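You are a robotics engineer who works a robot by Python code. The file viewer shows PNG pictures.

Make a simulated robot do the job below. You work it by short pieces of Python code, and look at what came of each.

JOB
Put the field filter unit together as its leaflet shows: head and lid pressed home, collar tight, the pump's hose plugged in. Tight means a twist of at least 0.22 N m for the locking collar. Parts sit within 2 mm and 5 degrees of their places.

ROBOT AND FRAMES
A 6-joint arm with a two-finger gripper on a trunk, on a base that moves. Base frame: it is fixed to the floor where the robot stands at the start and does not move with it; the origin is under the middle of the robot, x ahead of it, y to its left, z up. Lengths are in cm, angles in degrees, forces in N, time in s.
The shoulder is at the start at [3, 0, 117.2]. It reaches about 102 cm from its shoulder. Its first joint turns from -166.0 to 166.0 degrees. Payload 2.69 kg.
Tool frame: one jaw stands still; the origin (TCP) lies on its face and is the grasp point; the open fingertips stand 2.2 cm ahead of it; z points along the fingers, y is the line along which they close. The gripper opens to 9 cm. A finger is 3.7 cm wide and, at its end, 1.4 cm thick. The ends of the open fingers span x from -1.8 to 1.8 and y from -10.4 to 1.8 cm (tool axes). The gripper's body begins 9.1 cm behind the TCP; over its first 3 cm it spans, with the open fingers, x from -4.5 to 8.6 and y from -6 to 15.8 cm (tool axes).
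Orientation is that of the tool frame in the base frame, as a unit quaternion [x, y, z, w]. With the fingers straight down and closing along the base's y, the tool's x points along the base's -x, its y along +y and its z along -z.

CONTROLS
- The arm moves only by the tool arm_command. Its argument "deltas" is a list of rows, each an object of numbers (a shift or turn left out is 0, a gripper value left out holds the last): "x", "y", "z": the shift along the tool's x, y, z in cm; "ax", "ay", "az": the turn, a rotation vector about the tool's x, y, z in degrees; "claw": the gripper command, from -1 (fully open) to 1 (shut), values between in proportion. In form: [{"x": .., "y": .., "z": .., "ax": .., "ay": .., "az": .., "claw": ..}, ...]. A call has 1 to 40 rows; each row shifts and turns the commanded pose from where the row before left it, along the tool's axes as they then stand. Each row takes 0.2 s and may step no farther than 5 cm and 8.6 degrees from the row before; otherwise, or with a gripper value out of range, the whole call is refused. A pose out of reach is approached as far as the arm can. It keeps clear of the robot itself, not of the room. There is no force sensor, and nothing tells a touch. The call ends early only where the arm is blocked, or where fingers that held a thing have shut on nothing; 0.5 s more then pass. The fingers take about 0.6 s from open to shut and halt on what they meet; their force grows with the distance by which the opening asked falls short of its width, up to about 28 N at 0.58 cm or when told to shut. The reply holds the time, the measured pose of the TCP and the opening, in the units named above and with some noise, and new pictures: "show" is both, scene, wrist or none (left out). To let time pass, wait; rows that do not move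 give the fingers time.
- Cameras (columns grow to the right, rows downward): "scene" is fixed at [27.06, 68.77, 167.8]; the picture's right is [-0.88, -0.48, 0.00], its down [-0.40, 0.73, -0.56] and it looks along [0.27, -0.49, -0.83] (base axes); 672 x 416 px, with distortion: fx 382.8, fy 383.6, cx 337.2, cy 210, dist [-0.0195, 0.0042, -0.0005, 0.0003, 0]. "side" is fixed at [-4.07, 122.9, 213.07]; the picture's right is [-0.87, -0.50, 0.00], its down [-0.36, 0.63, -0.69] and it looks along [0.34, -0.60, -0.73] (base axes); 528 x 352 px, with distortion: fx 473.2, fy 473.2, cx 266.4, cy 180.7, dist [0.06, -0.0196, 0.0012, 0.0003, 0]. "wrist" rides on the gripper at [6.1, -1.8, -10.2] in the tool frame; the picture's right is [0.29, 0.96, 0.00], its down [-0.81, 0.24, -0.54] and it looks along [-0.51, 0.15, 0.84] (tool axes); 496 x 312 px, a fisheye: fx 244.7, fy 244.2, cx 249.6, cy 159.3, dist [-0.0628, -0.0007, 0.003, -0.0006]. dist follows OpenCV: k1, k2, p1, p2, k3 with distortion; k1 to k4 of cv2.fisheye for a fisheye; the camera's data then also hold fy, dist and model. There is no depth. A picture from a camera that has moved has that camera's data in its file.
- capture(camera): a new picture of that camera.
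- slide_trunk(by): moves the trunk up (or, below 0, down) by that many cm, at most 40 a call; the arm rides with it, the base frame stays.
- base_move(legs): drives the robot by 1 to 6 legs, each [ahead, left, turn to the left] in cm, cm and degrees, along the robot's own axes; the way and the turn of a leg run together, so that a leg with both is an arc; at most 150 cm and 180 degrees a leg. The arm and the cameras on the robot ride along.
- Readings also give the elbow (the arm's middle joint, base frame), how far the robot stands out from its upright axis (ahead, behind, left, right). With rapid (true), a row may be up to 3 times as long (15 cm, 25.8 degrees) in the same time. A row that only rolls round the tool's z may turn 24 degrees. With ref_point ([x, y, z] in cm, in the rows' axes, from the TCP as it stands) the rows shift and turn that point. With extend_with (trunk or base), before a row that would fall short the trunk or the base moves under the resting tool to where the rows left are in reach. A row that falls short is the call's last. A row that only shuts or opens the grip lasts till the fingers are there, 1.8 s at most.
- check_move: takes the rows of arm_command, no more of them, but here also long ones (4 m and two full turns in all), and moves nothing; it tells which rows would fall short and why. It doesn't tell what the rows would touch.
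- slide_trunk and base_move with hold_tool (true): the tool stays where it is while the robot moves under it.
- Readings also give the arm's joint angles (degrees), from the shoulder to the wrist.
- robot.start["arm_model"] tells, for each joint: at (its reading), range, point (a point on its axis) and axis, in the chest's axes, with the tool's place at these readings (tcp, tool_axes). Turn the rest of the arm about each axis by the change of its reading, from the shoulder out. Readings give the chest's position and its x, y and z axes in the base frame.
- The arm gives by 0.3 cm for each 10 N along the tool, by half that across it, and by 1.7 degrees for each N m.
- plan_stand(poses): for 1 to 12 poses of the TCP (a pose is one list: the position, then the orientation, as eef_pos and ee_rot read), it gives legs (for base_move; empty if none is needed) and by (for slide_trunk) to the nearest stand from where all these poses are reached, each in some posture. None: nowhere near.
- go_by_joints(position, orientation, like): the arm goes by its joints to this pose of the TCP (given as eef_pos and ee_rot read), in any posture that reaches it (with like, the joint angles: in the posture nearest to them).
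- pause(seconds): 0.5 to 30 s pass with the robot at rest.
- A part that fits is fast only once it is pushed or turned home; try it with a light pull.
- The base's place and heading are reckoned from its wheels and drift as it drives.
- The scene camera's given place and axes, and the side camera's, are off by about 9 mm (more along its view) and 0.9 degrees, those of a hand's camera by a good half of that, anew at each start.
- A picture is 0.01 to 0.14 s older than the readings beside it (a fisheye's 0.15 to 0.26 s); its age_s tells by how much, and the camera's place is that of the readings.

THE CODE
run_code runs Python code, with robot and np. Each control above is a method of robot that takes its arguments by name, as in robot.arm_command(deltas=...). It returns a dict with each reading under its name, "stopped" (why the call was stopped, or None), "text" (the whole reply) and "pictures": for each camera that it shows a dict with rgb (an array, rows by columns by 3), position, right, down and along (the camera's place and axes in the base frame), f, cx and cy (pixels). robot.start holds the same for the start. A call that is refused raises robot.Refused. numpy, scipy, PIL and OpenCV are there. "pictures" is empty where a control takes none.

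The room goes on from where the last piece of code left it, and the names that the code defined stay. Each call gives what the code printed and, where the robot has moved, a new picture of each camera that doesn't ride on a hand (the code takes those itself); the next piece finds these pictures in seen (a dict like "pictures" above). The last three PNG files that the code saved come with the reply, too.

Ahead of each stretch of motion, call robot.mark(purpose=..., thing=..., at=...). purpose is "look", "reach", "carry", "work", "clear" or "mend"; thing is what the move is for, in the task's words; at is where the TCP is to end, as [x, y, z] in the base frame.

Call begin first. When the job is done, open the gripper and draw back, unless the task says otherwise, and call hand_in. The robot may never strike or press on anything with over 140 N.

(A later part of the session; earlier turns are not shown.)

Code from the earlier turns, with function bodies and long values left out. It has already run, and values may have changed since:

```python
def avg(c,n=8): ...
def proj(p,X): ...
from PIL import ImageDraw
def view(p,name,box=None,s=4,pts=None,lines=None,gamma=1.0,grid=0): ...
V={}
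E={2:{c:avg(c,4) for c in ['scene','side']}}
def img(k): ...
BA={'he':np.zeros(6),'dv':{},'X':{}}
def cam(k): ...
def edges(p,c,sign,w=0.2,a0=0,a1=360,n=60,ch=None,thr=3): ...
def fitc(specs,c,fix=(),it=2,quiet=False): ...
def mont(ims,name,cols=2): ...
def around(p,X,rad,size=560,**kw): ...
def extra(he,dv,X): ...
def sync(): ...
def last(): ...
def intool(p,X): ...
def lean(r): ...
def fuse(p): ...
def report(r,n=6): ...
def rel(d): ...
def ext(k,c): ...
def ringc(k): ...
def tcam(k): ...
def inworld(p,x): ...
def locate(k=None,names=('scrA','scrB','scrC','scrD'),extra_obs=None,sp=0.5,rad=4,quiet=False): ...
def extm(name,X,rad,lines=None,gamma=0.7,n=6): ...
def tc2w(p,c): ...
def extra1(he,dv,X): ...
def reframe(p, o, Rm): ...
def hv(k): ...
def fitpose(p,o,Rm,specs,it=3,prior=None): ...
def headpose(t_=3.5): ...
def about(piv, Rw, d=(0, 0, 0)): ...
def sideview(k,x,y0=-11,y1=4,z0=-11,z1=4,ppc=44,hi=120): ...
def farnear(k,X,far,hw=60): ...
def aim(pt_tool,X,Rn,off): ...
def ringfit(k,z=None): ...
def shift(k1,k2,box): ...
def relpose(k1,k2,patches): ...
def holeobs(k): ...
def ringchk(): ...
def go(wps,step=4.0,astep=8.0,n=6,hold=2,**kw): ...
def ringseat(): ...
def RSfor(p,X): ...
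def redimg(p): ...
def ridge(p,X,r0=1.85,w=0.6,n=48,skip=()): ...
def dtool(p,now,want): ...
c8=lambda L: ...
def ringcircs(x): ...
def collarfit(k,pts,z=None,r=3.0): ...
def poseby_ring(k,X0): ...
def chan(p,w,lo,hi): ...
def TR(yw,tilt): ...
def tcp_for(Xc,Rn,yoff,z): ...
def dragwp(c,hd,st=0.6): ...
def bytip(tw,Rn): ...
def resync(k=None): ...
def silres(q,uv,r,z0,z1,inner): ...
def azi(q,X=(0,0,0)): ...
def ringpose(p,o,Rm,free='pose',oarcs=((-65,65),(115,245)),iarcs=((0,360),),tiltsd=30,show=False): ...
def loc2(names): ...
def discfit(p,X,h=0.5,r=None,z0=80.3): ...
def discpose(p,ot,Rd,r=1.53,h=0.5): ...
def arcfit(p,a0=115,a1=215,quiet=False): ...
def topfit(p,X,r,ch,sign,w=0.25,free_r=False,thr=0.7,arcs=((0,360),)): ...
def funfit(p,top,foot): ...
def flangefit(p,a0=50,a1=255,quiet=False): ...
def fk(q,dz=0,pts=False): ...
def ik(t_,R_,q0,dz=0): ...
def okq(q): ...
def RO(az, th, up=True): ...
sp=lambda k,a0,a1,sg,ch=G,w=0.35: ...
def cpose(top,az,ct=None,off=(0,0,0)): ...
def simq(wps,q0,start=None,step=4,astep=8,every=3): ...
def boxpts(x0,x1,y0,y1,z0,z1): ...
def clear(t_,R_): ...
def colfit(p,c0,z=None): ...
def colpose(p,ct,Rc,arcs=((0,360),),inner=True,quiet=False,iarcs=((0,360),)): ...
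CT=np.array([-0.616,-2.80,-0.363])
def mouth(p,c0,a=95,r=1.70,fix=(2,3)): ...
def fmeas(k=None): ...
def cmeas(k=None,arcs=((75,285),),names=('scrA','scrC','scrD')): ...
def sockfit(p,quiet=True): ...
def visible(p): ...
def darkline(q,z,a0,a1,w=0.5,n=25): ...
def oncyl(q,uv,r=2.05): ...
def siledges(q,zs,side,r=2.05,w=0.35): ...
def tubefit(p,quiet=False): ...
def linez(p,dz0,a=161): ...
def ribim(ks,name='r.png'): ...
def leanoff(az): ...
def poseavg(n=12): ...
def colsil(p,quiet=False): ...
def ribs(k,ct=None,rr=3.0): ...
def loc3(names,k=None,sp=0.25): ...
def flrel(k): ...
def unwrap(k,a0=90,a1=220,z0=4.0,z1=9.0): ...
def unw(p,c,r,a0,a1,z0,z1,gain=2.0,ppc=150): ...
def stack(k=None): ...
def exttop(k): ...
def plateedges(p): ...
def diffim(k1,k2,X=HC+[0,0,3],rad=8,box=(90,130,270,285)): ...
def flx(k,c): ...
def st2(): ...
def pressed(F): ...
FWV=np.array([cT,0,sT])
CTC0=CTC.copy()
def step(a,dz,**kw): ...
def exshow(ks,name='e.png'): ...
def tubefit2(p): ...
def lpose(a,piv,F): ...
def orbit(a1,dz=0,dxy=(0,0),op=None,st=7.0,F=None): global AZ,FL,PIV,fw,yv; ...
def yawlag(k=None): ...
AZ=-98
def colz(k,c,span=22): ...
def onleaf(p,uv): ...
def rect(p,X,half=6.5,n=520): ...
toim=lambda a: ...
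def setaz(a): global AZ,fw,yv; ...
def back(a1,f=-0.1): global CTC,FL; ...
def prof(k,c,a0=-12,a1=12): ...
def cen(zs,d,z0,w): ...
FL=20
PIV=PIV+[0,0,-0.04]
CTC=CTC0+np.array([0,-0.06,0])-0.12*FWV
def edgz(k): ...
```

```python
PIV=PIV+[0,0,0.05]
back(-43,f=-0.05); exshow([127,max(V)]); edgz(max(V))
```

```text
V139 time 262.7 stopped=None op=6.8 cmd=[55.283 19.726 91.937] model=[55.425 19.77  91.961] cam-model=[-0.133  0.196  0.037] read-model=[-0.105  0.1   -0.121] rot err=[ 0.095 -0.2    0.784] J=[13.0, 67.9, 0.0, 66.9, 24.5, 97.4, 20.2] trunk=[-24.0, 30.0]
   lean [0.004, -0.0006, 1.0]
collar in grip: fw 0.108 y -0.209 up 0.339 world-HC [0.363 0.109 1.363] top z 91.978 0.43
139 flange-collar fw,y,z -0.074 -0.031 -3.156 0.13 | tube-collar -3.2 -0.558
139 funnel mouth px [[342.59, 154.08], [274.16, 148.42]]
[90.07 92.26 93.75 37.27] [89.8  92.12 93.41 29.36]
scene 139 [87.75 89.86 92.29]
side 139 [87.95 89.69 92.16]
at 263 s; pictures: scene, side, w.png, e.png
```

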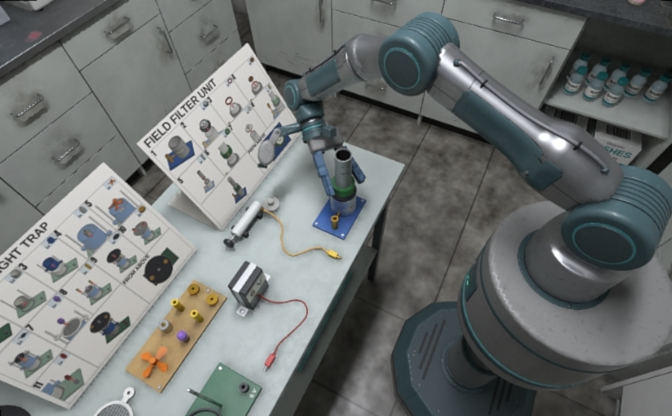

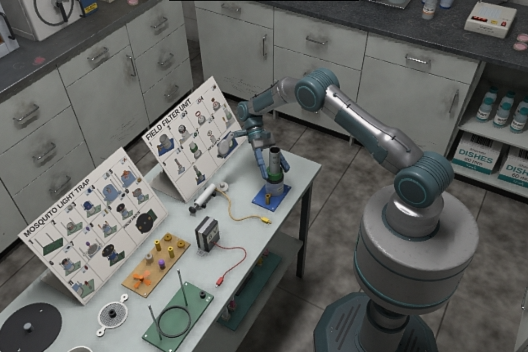

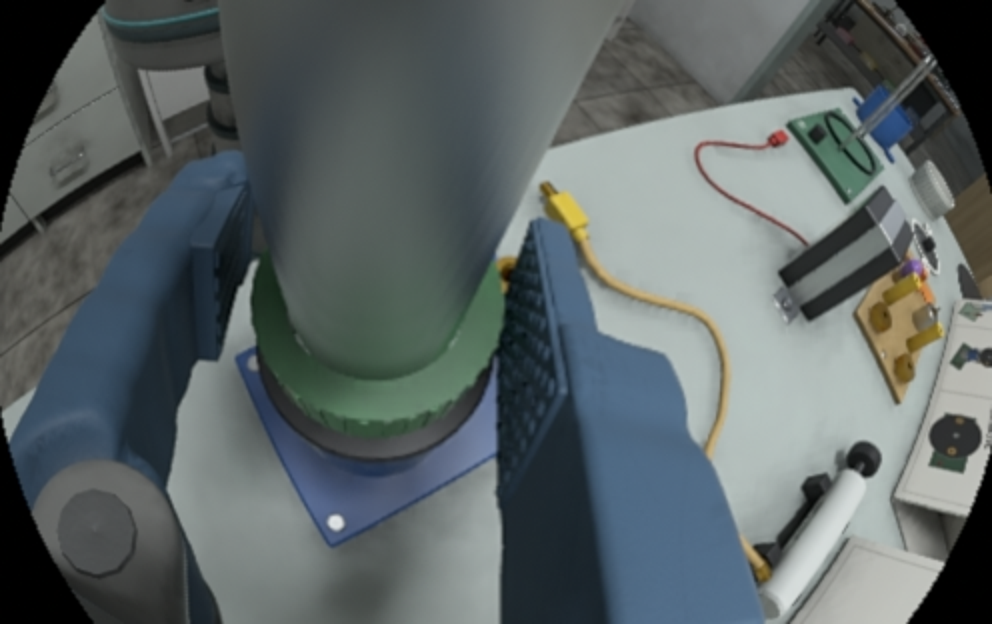

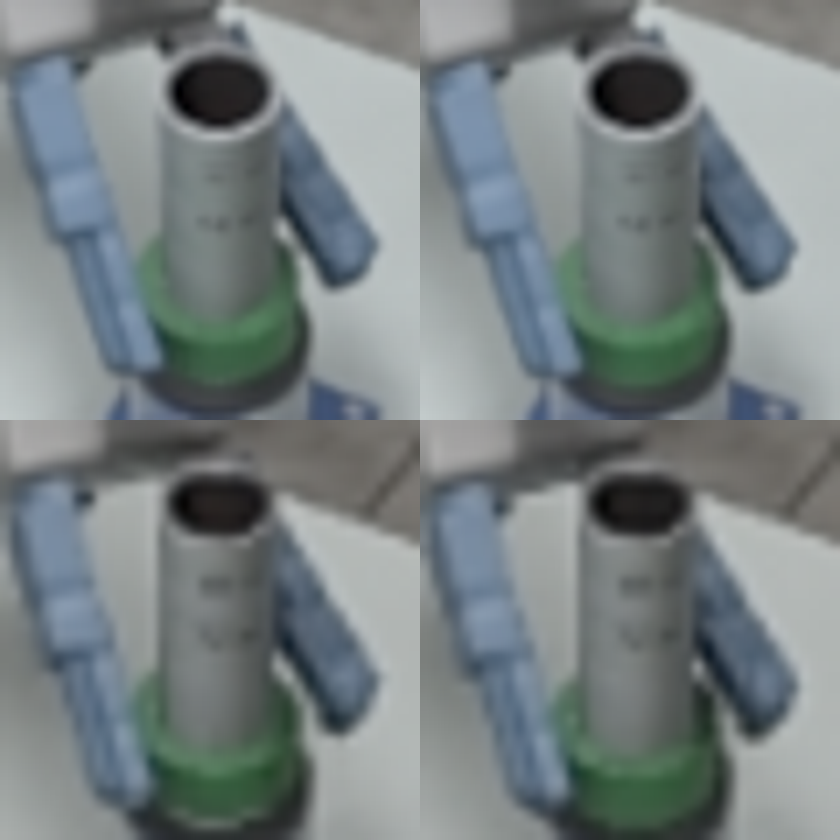

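```python
def stroke(a1,dy,F=20,dz=-0.04):
    global CTC,PIV,FL
    CTC=CTC0+np.array([0,dy,0])-0.1*FWV; t1,R1=lpose(AZ,PIV,0); kb=max(V)
    robot.mark(purpose='work',thing='locking collar',at=[float(x) for x in lpose(a1,PIV,F)[0]])
    go([(t1,R1,None),(t1,R1,5.35)],hold=0); k0=max(V); o=colsil(last()); f=(intool(last(),o)-CT)@FWV
    CTC=CTC0+np.array([0,-0.06,0])+(f-0.07)*FWV; n=int(np.ceil(abs(a1-AZ+2)/7.9))
    wps=[(*lpose(AZ-2,PIV,F),None)]+[(*lpose(AZ-2+(a1-AZ+2)*i/n,PIV+[0,0,dz*i/n],F),None) for i in range(1,n+1)]
    go(wps); setaz(a1); FL=F; PIV=PIV+[0,0,dz]
    stack(); k=max(V); view(last(),'w.png',s=2.0,gamma=0.9); ribim([k0,k]); yawlag(k0); yawlag()
    E[k]={c:avg(c,6) for c in ['scene','side']}; exttop(k); exshow([kb,k])
stroke(-98,-0.12); edgz(max(V))
```

```text
V140 time 263.9 stopped=None op=5.88 cmd=[55.09  19.592 91.937] model=[55.186 19.573 91.987] cam-model=[-0.105  0.051  0.036] read-model=[-0.166 -0.003 -0.097] rot err=[-0.044 -0.06   0.713] J=[13.2, 67.7, 0.0, 67.3, 24.4, 97.4, 20.2] trunk=[-24.0, 30.0]
   lean [0.0035, -0.0013, 1.0]
collar in grip: fw -0.054 y 0.032 up 0.225 world-HC [ 0.408 -0.046  1.285] top z 91.9 0.57
V141 time 266.0 stopped=None op=5.88 cmd=[56.469 17.331 91.377] model=[56.409 17.331 91.52 ] cam-model=[ 0.045 -0.003  0.478] read-model=[-0.059 -0.091  0.28 ] rot err=[0.    0.414 0.914] J=[25.5, 55.9, 0.0, 97.2, 58.9, 68.3, 27.3] trunk=[-24.0, 30.0]
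   lean [0.0018, -0.0011, 1.0]
collar in grip: fw -0.038 y 0.028 up 0.240 world-HC [ 0.177 -0.115  0.916] top z 91.531 0.53
141 flange-collar fw,y,z -0.069 -0.007 -3.177 0.21 | tube-collar -0.037 0.032
V140 rib phase 9.2 amp 3.5; collar in grip: fw -0.054 y 0.032 up 0.225 world-HC [ 0.408 -0.046  1.285] top z 91.9 0.57
V141 rib phase 9.8 amp 0.5; collar in grip: fw -0.038 y 0.028 up 0.240 world-HC [ 0.177 -0.115  0.916] top z 91.531 0.53
140 yaw lag cam 0.71 read 0.80 joints 0.63
141 yaw lag cam 0.91 read 0.96 joints 0.81
141 funnel mouth px [[342.95, 154.55], [275.28, 149.39]]
scene 141 [87.76 89.84 92.26]
side 141 [87.95 89.69 92.12]
at 266 s; pictures: scene, side, w.png, r.png, e.png
```

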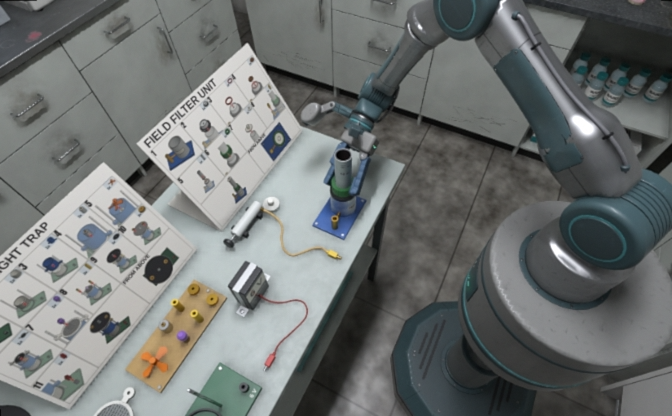

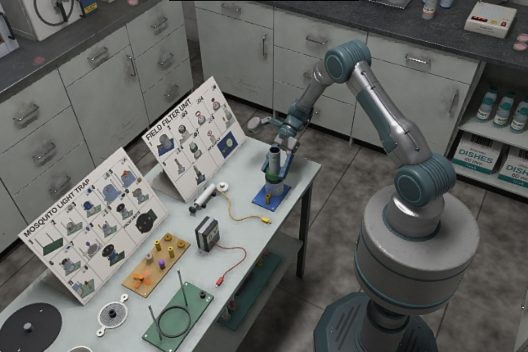

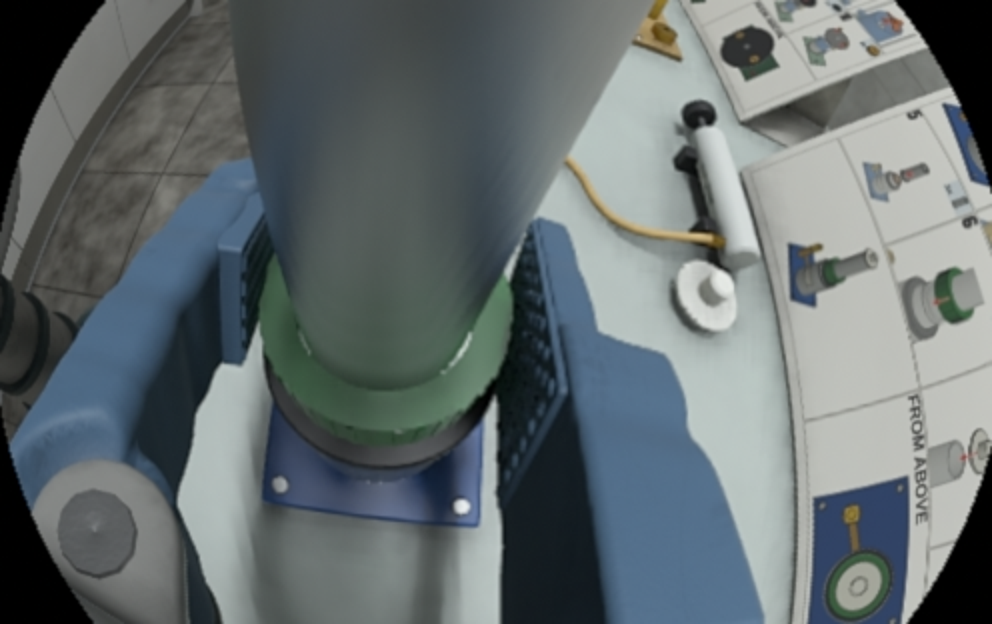

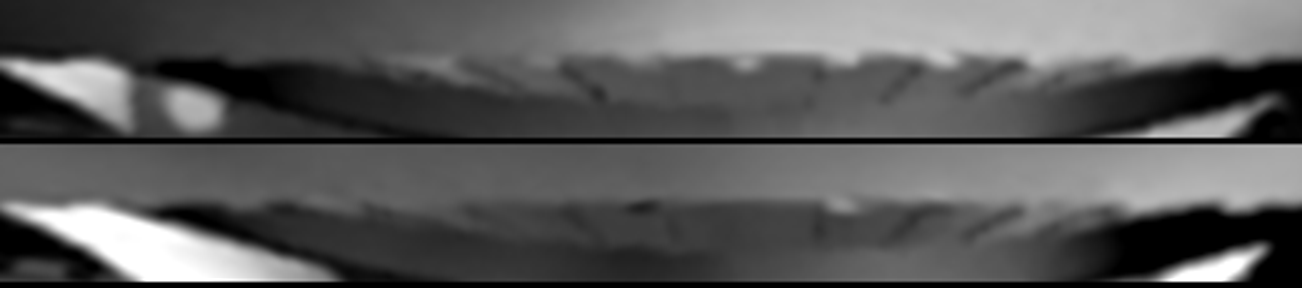

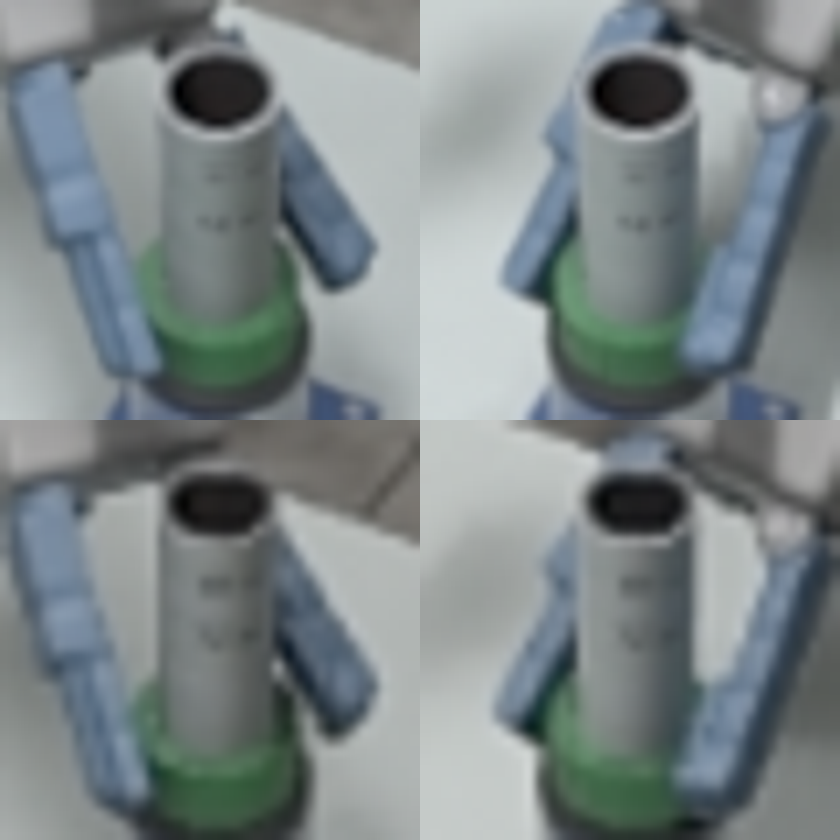

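```python
robot.mark(purpose='work',thing='locking collar',at=[float(x) for x in lpose(-143,PIV,20)[0]])
step(-143,-0.05,st=7.5); yawlag(); exshow([max(V)-1,max(V)])
```

```text
V142 time 267.8 stopped=None op=5.88 cmd=[55.731 15.183 91.327] model=[55.617 15.183 91.5  ] cam-model=[0.024 0.05  0.426] read-model=[ 0.123 -0.043  0.27 ] rot err=[ 0.412 -0.299  1.243] J=[27.1, 48.0, 0.0, 124.9, 110.6, 54.7, 7.3] trunk=[-24.0, 30.0]
   lean [0.0012, -0.0011, 1.0]
collar in grip: fw -0.046 y 0.047 up 0.260 world-HC [-0.028 -0.184  0.887] top z 91.502 0.55
142 flange-collar fw,y,z -0.056 -0.024 -3.04 0.19 | tube-collar -0.062 0.027
V141 rib phase 9.8 amp 0.5; collar in grip: fw -0.038 y 0.028 up 0.240 world-HC [ 0.177 -0.115  0.916] top z 91.531 0.53
V142 rib phase 9.2 amp 3.7; collar in grip: fw -0.046 y 0.047 up 0.260 world-HC [-0.028 -0.184  0.887] top z 91.502 0.55
142 funnel mouth px [[342.9, 154.89], [274.79, 149.53]]
142 yaw lag cam 1.24 read 1.11 joints 1.24
at 268 s; pictures: scene, side, w.png, r.png, e.png
```

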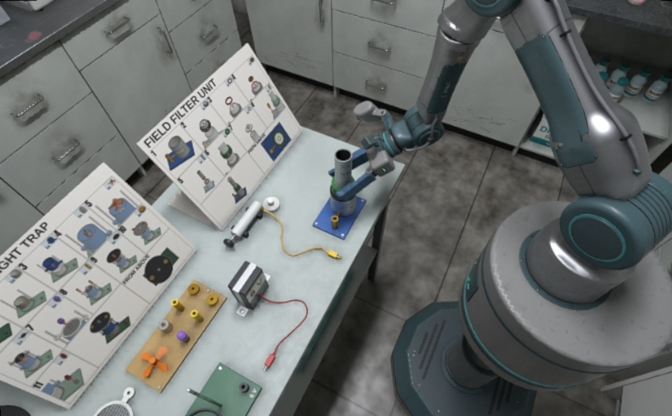

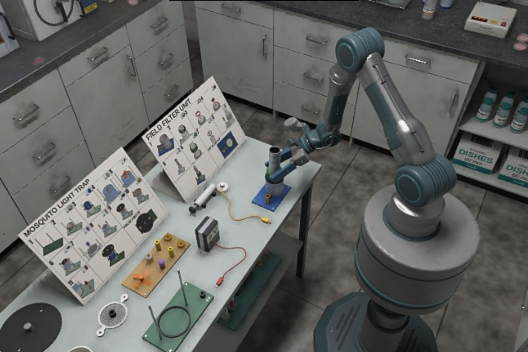

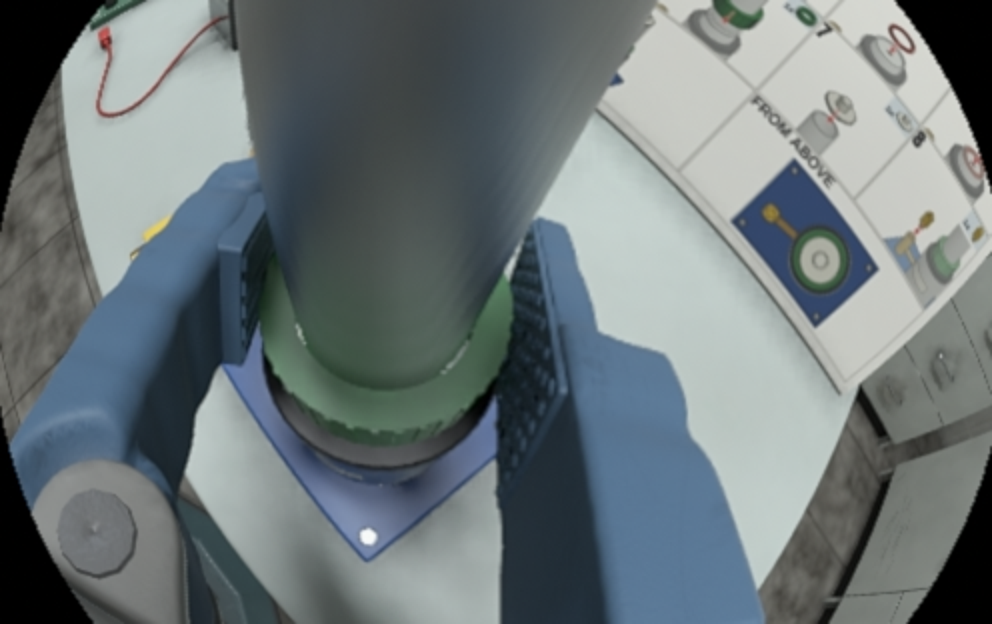

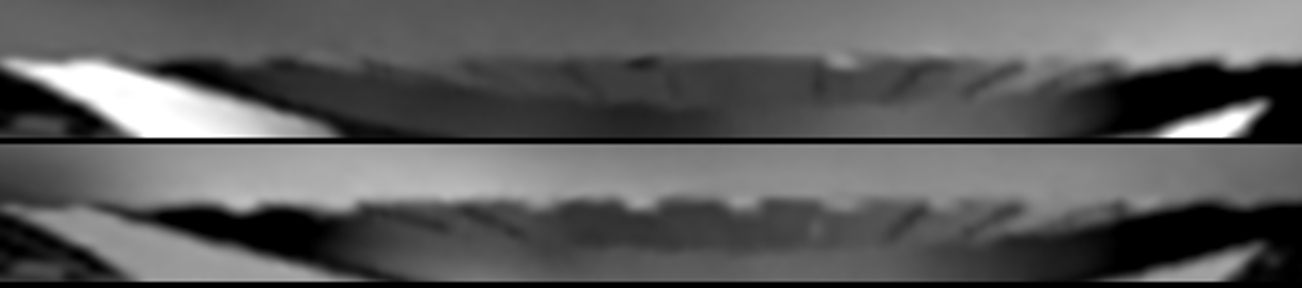

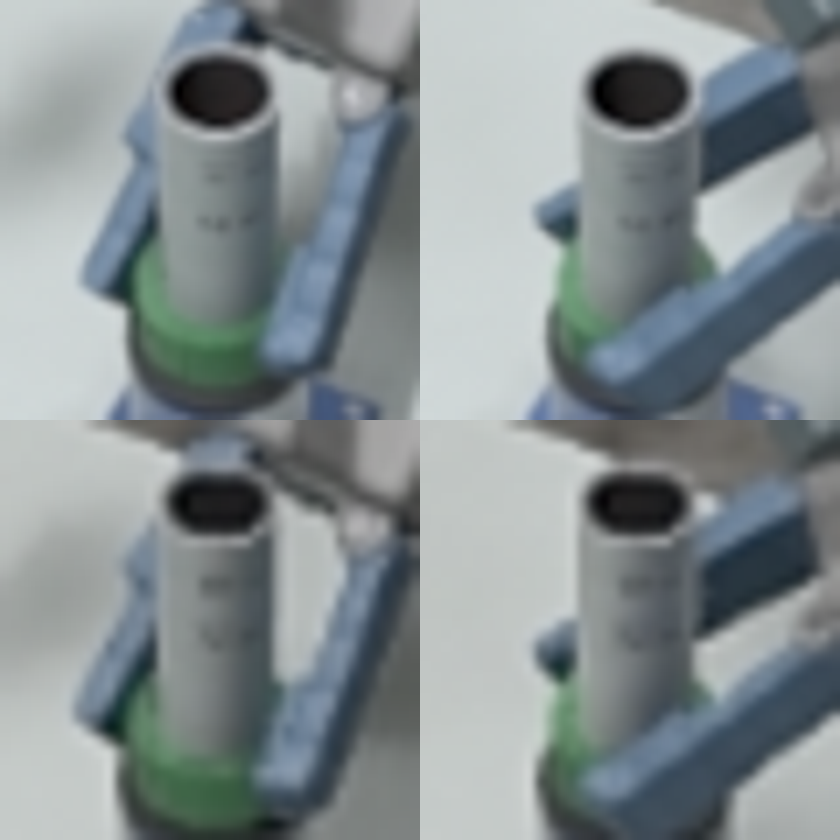

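```python
robot.mark(purpose='work',thing='locking collar',at=[float(x) for x in lpose(-174,PIV,20)[0]])
step(-174,-0.02,st=7.8); yawlag(); exshow([max(V)-1,max(V)])
```

```text
V143 time 269.1 stopped=None op=5.88 cmd=[54.412 14.297 91.307] model=[54.316 14.315 91.467] cam-model=[0.017 0.041 0.439] read-model=[-0.006 -0.025  0.343] rot err=[ 0.238 -0.372  1.946] J=[17.7, 46.3, 0.0, 138.3, 155.8, 61.7, -2.7] trunk=[-24.0, 30.0]
   lean [0.0014, -0.0009, 1.0]
collar in grip: fw -0.028 y 0.040 up 0.273 world-HC [-0.13  -0.151  0.873] top z 91.488 0.49
143 flange-collar fw,y,z -0.066 -0.017 -3.0 0.16 | tube-collar -2.694 1.745
V142 rib phase 9.2 amp 3.7; collar in grip: fw -0.046 y 0.047 up 0.260 world-HC [-0.028 -0.184  0.887] top z 91.502 0.55
V143 rib phase 9.5 amp 5.3; collar in grip: fw -0.028 y 0.040 up 0.273 world-HC [-0.13  -0.151  0.873] top z 91.488 0.49
143 funnel mouth px [[342.9, 154.91], [274.76, 149.6]]
143 yaw lag cam 1.95 read 1.94 joints 1.91
at 269 s; pictures: scene, side, w.png, r.png, e.png
```

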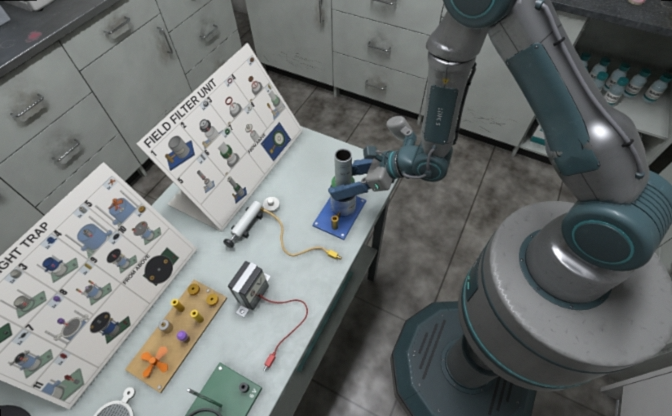

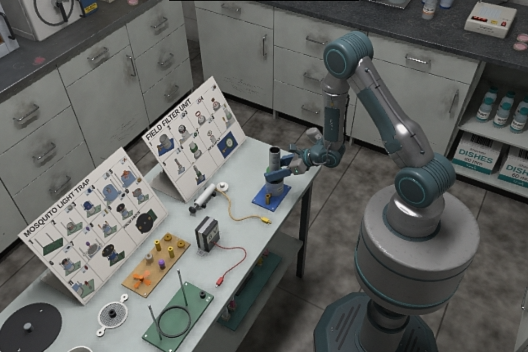

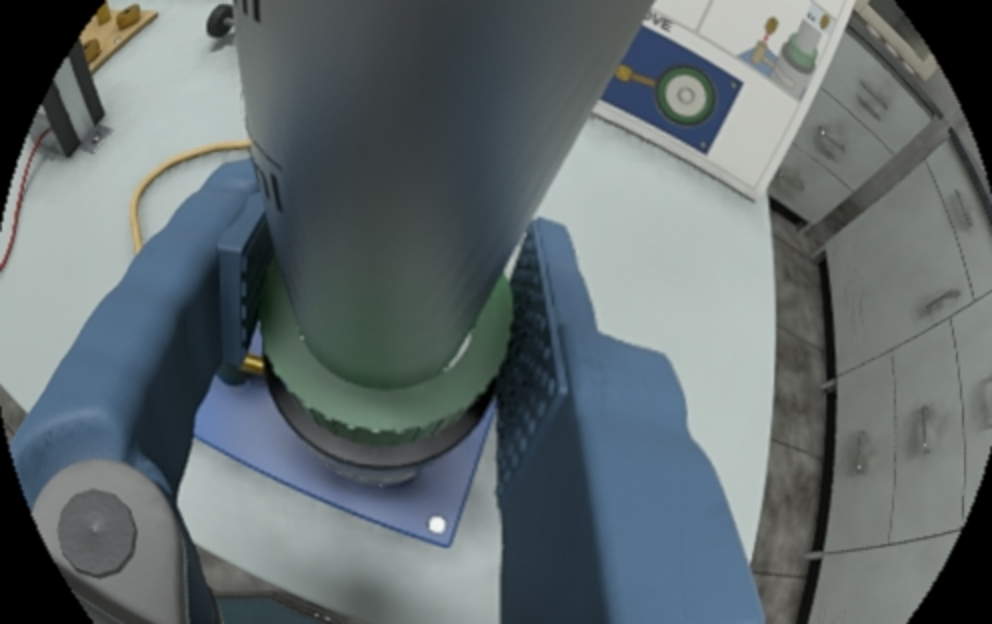

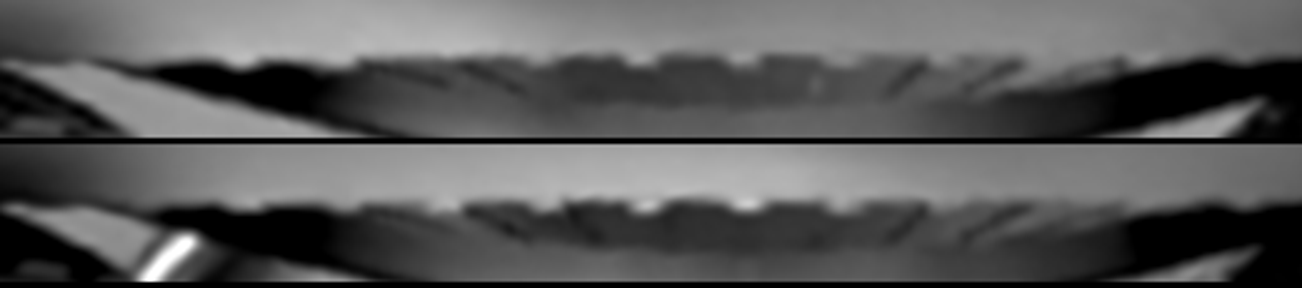

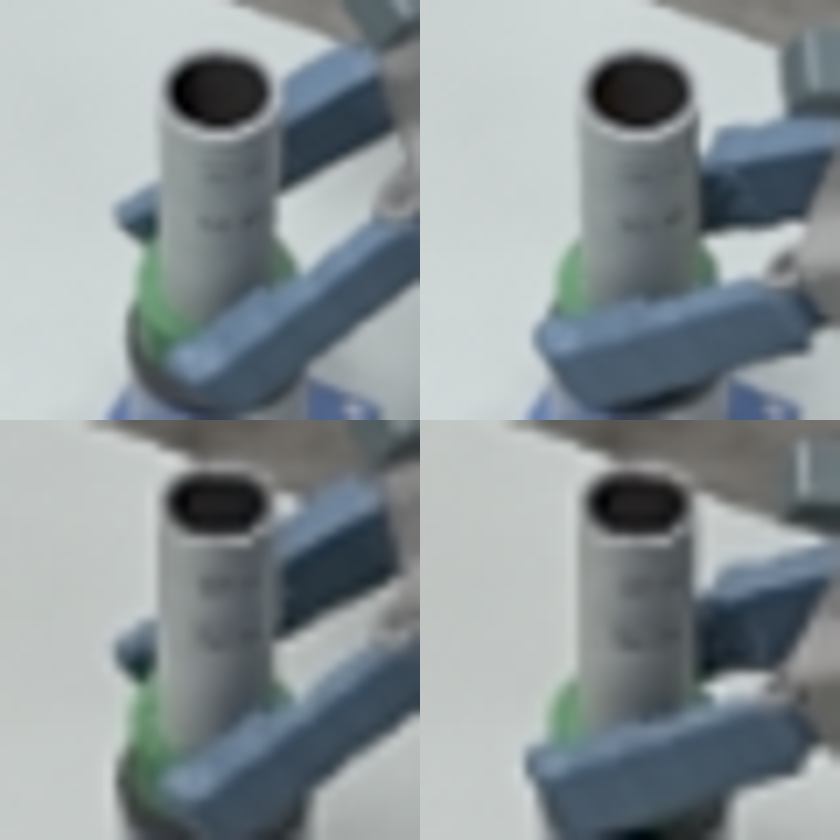

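```python
t0,R0=lpose(-172.9,PIV,0)
robot.mark(purpose='work',thing='head',at=[float(x) for x in t0+[0,0,0.22]])
go([(t0,R0,None)],hold=1); setaz(-172.9); FL=0; k1=max(V); stack(); yawlag(); E[k1]={c:avg(c,8) for c in ['scene','side']}; exttop(k1)
go([(t0+[-0.03,0,0.2],R0,None)],hold=1); k2=max(V); stack(); yawlag(); E[k2]={c:avg(c,8) for c in ['scene','side']}; exttop(k2)
diffim(k1,k2)
```

```text
V144 time 269.7 stopped=None op=5.88 cmd=[54.247 14.304 91.827] model=[54.297 14.33  91.901] cam-model=[0.027 0.021 0.012] read-model=[ 0.003 -0.04  -0.081] rot err=[-0.299 -0.406  0.692] J=[17.8, 46.1, 0.0, 138.6, 156.0, 61.9, -2.8] trunk=[-24.0, 30.0]
   lean [0.003, -0.0008, 1.0]
collar in grip: fw -0.028 y 0.046 up 0.289 world-HC [-0.14  -0.142  1.237] top z 91.852 0.46
144 flange-collar fw,y,z -0.063 -0.016 -3.015 0.14 | tube-collar -2.494 1.728
144 yaw lag cam 0.69 read 0.74 joints 0.56
144 funnel mouth px [[342.91, 154.91], [274.76, 149.6]]
V145 time 270.1 stopped=None op=5.88 cmd=[54.217 14.304 92.027] model=[54.313 14.312 92.073] cam-model=[ 0.016  0.049 -0.162] read-model=[-0.013 -0.022 -0.263] rot err=[-0.306 -0.379  0.7  ] J=[17.8, 46.1, 0.0, 138.7, 156.0, 61.9, -2.8] trunk=[-24.0, 30.0]
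   lean [0.0035, -0.001, 1.0]
collar in grip: fw -0.029 y 0.044 up 0.288 world-HC [-0.128 -0.154  1.373] top z 91.988 0.47
145 flange-collar fw,y,z -0.058 -0.013 -3.017 0.13 | tube-collar -2.659 1.657
145 yaw lag cam 0.70 read 0.69 joints 0.56
145 funnel mouth px [[342.9, 154.92], [274.76, 149.6]]
at 270 s; pictures: scene, side, m.png
```

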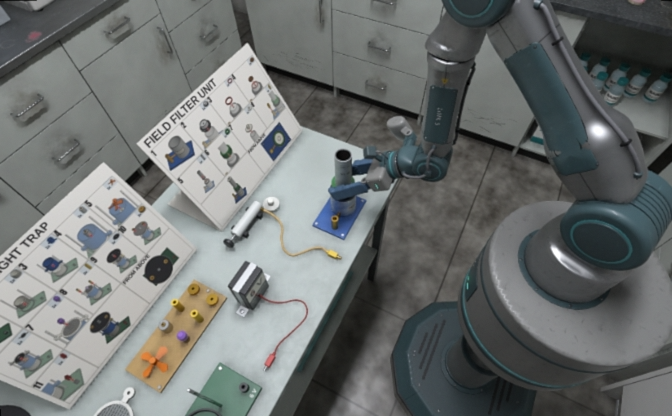

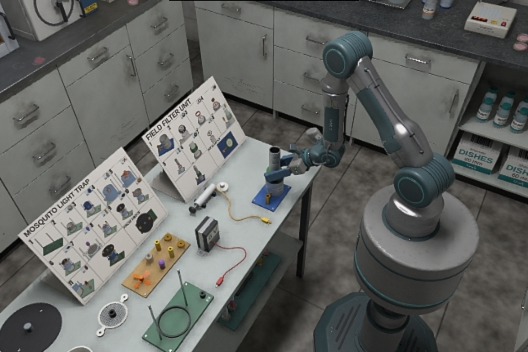

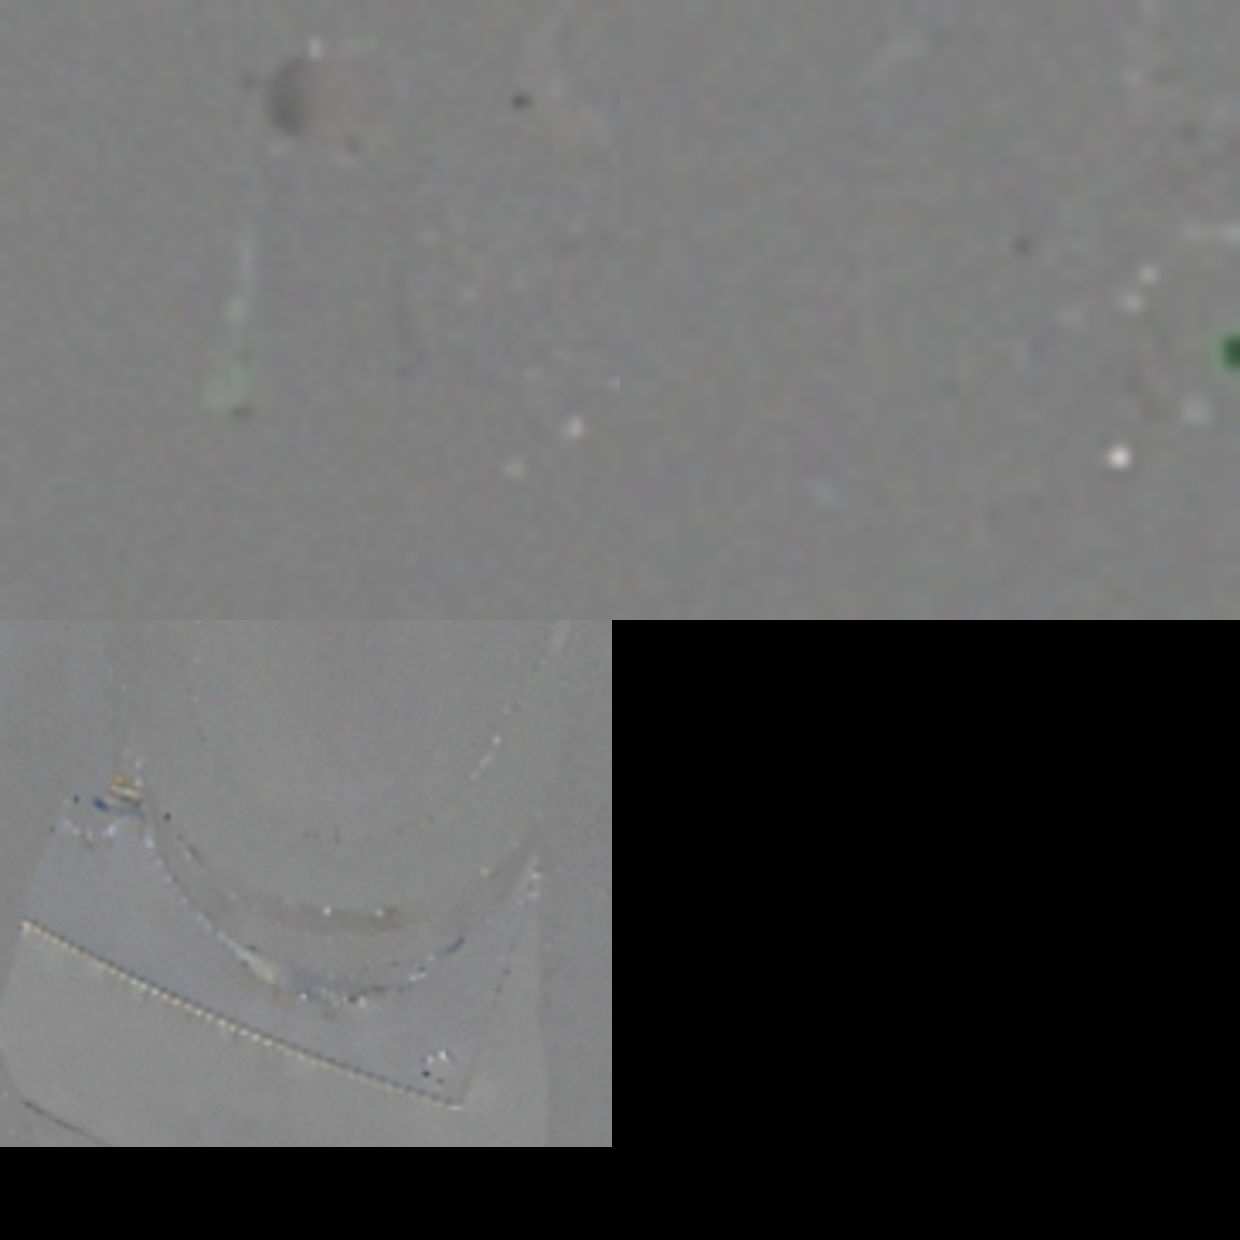

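```python
LX=np.array([71.4,25.0,81.8]); L=[]
for k in V:
    if not isinstance(k,int): continue
    p=cam(k)
    if (LX-p['position'])@p['along']<0: continue
    u=proj(p,LX)[0]
    if 15<u[0]<480 and 12<u[1]<300: L.append((round(float(np.linalg.norm(LX-p['position'])),1),k))
L.sort(); print(L)
ks=[k for d,k in L[:24]]
ims=[]
for k in ks:
    im=around(cam(k),LX,5,size=220); ImageDraw.Draw(im).text((3,3),str(k),fill=(255,0,0)); ims.append(im)
mont(ims,'a.png',cols=6)
ks=[66,67,73,74,83,88,124,129,136,141]
ims=[]
for k in ks:
    im=around(cam(k),LX,5,size=320); ImageDraw.Draw(im).text((3,3),str(k),fill=(255,0,0)); ims.append(im)
ims+=[around(ext(145,c),LX,5,size=320) for c in('scene','side')]
mont(ims,'b.png',cols=4)
```

```text
[(15.7, 44), (15.8, 45), (18.5, 38), (18.5, 40), (18.5, 41), (18.6, 39), (18.8, 36), (18.8, 42), (18.9, 43), (19.0, 37), (19.1, 34), (19.1, 35), (19.5, 33), (19.9, 28), (19.9, 29), (20.3, 31), (20.8, 27), (21.8, 32), (22.0, 46), (22.3, 30), (25.7, 76), (26.0, 73), (26.6, 135), (27.1, 133), (27.2, 132), (27.3, 113), (27.4, 112), (27.5, 116), (27.7, 122), (27.9, 123), (29.2, 117), (29.4, 141), (29.5, 85), (29.7, 124), (29.7, 136), (30.0, 129), (30.1, 88), (30.2, 11), (30.2, 22), (30.2, 23), (30.3, 12), (30.3, 13), (30.3, 24), (30.3, 25), (30.4, 21), (30.5, 9), (30.6, 10), (31.0, 20), (31.0, 118), (31.2, 84), (31.2, 109), (31.3, 8), (31.3, 67), (31.3, 68), (31.3, 108), (31.3, 125), (31.3, 142), (31.4, 137), (31.5, 119), (31.5, 130), (31.6, 7), (31.6, 89), (31.6, 105), (31.6, 110), (31.6, 138), (31.6, 143), (31.7, 95), (31.7, 107), (31.7, 126), (31.7, 131), (31.8, 83), (31.8, 104), (31.8, 144), (31.9, 90), (31.9, 120), (31.9, 145), (32.0, 103), (32.0, 106), (32.0, 121), (32.1, 94), (32.2, 91), (32.2, 96), (32.2, 102), (32.3, 111), (32.4, 26), (32.5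, 82), (32.5, 101), (32.6, 14), (32.7, 53), (32.7, 93), (32.8, 52), (32.8, 54), (32.8, 100), (33.0, 99), (33.1, 92), (33.1, 98), (33.3, 63), (33.3, 64), (33.4, 62), (34.1, 56), (34.1, 61), (34.4, 51), (34.4, 66), (35.4, 97), (35.5, 81), (35.6, 55), (35.8, 65), (37.6, 60), (37.7, 71), (37.7, 72), (37.9, 70), (38.1, 57), (38.4, 80), (38.8, 69), (39.0, 2), (39.0, 79), (39.4, 78), (39.8, 58), (39.8, 59), (41.6, 77), (45.9, 1), (56.8, 0)]
at 270 s; pictures: a.png, b.png
```

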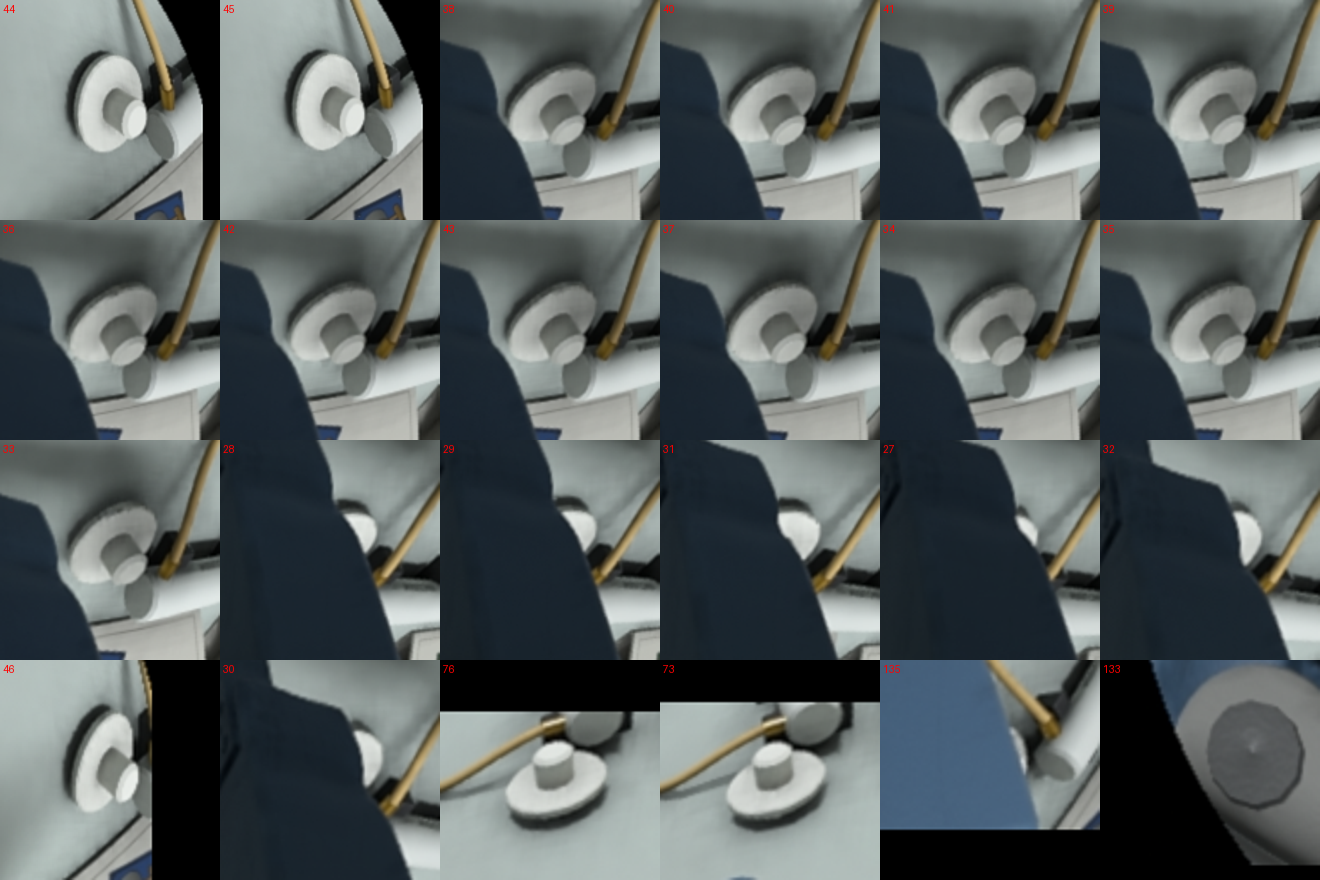

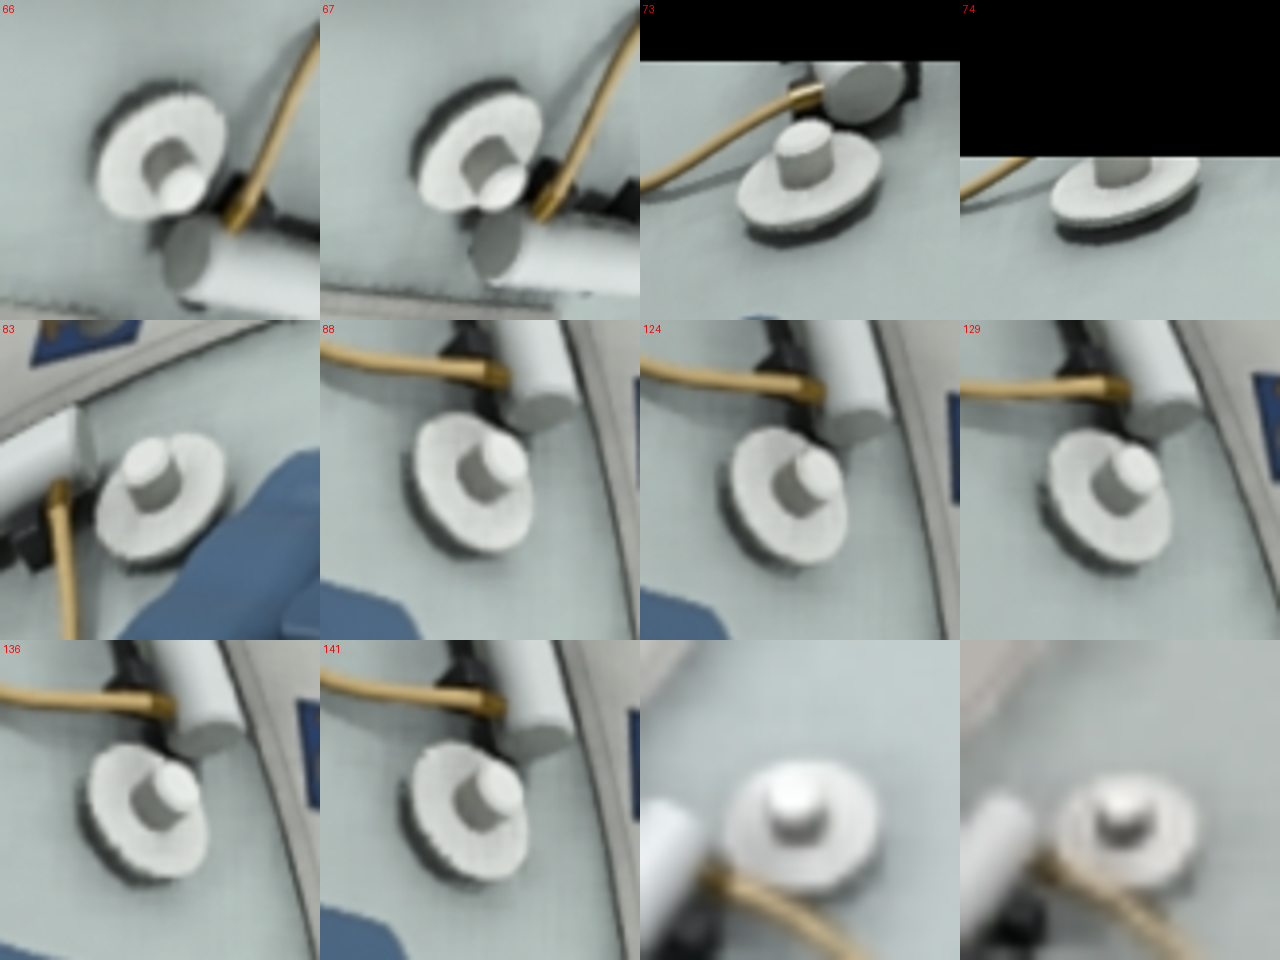

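```python
def crop(p,X,r,s,**kw):
    u=proj(p,X)[0].astype(int); return view(p,None,(u[0]-r,u[1]-r,u[0]+r,u[1]+r),s,grid=10,**kw)
mont([crop(cam(45),LX,55,6),crop(cam(38),LX,55,6),crop(cam(73),LX,41,8),crop(cam(141),LX,41,8)],'a.png')
mont([crop(cam(66),LX,36,9),crop(cam(83),LX,36,9),crop(ext(145,'scene'),LX,27,12),crop(ext(145,'side'),LX,27,12)],'b.png')
print([ (k,BA['dv'].get(k)) for k in (45,38,73,141,66,83)])
```

```text
[(45, None), (38, array([ 0.018,  0.026,  0.099,  0.061, -0.339,  0.031])), (73, None), (141, None), (66, array([-0.092,  0.005,  0.01 ,  0.003,  0.023,  0.013])), (83, array([ 0.064, -0.303,  0.112, -0.019, -0.003, -0.172]))]
at 270 s; pictures: a.png, b.png
```

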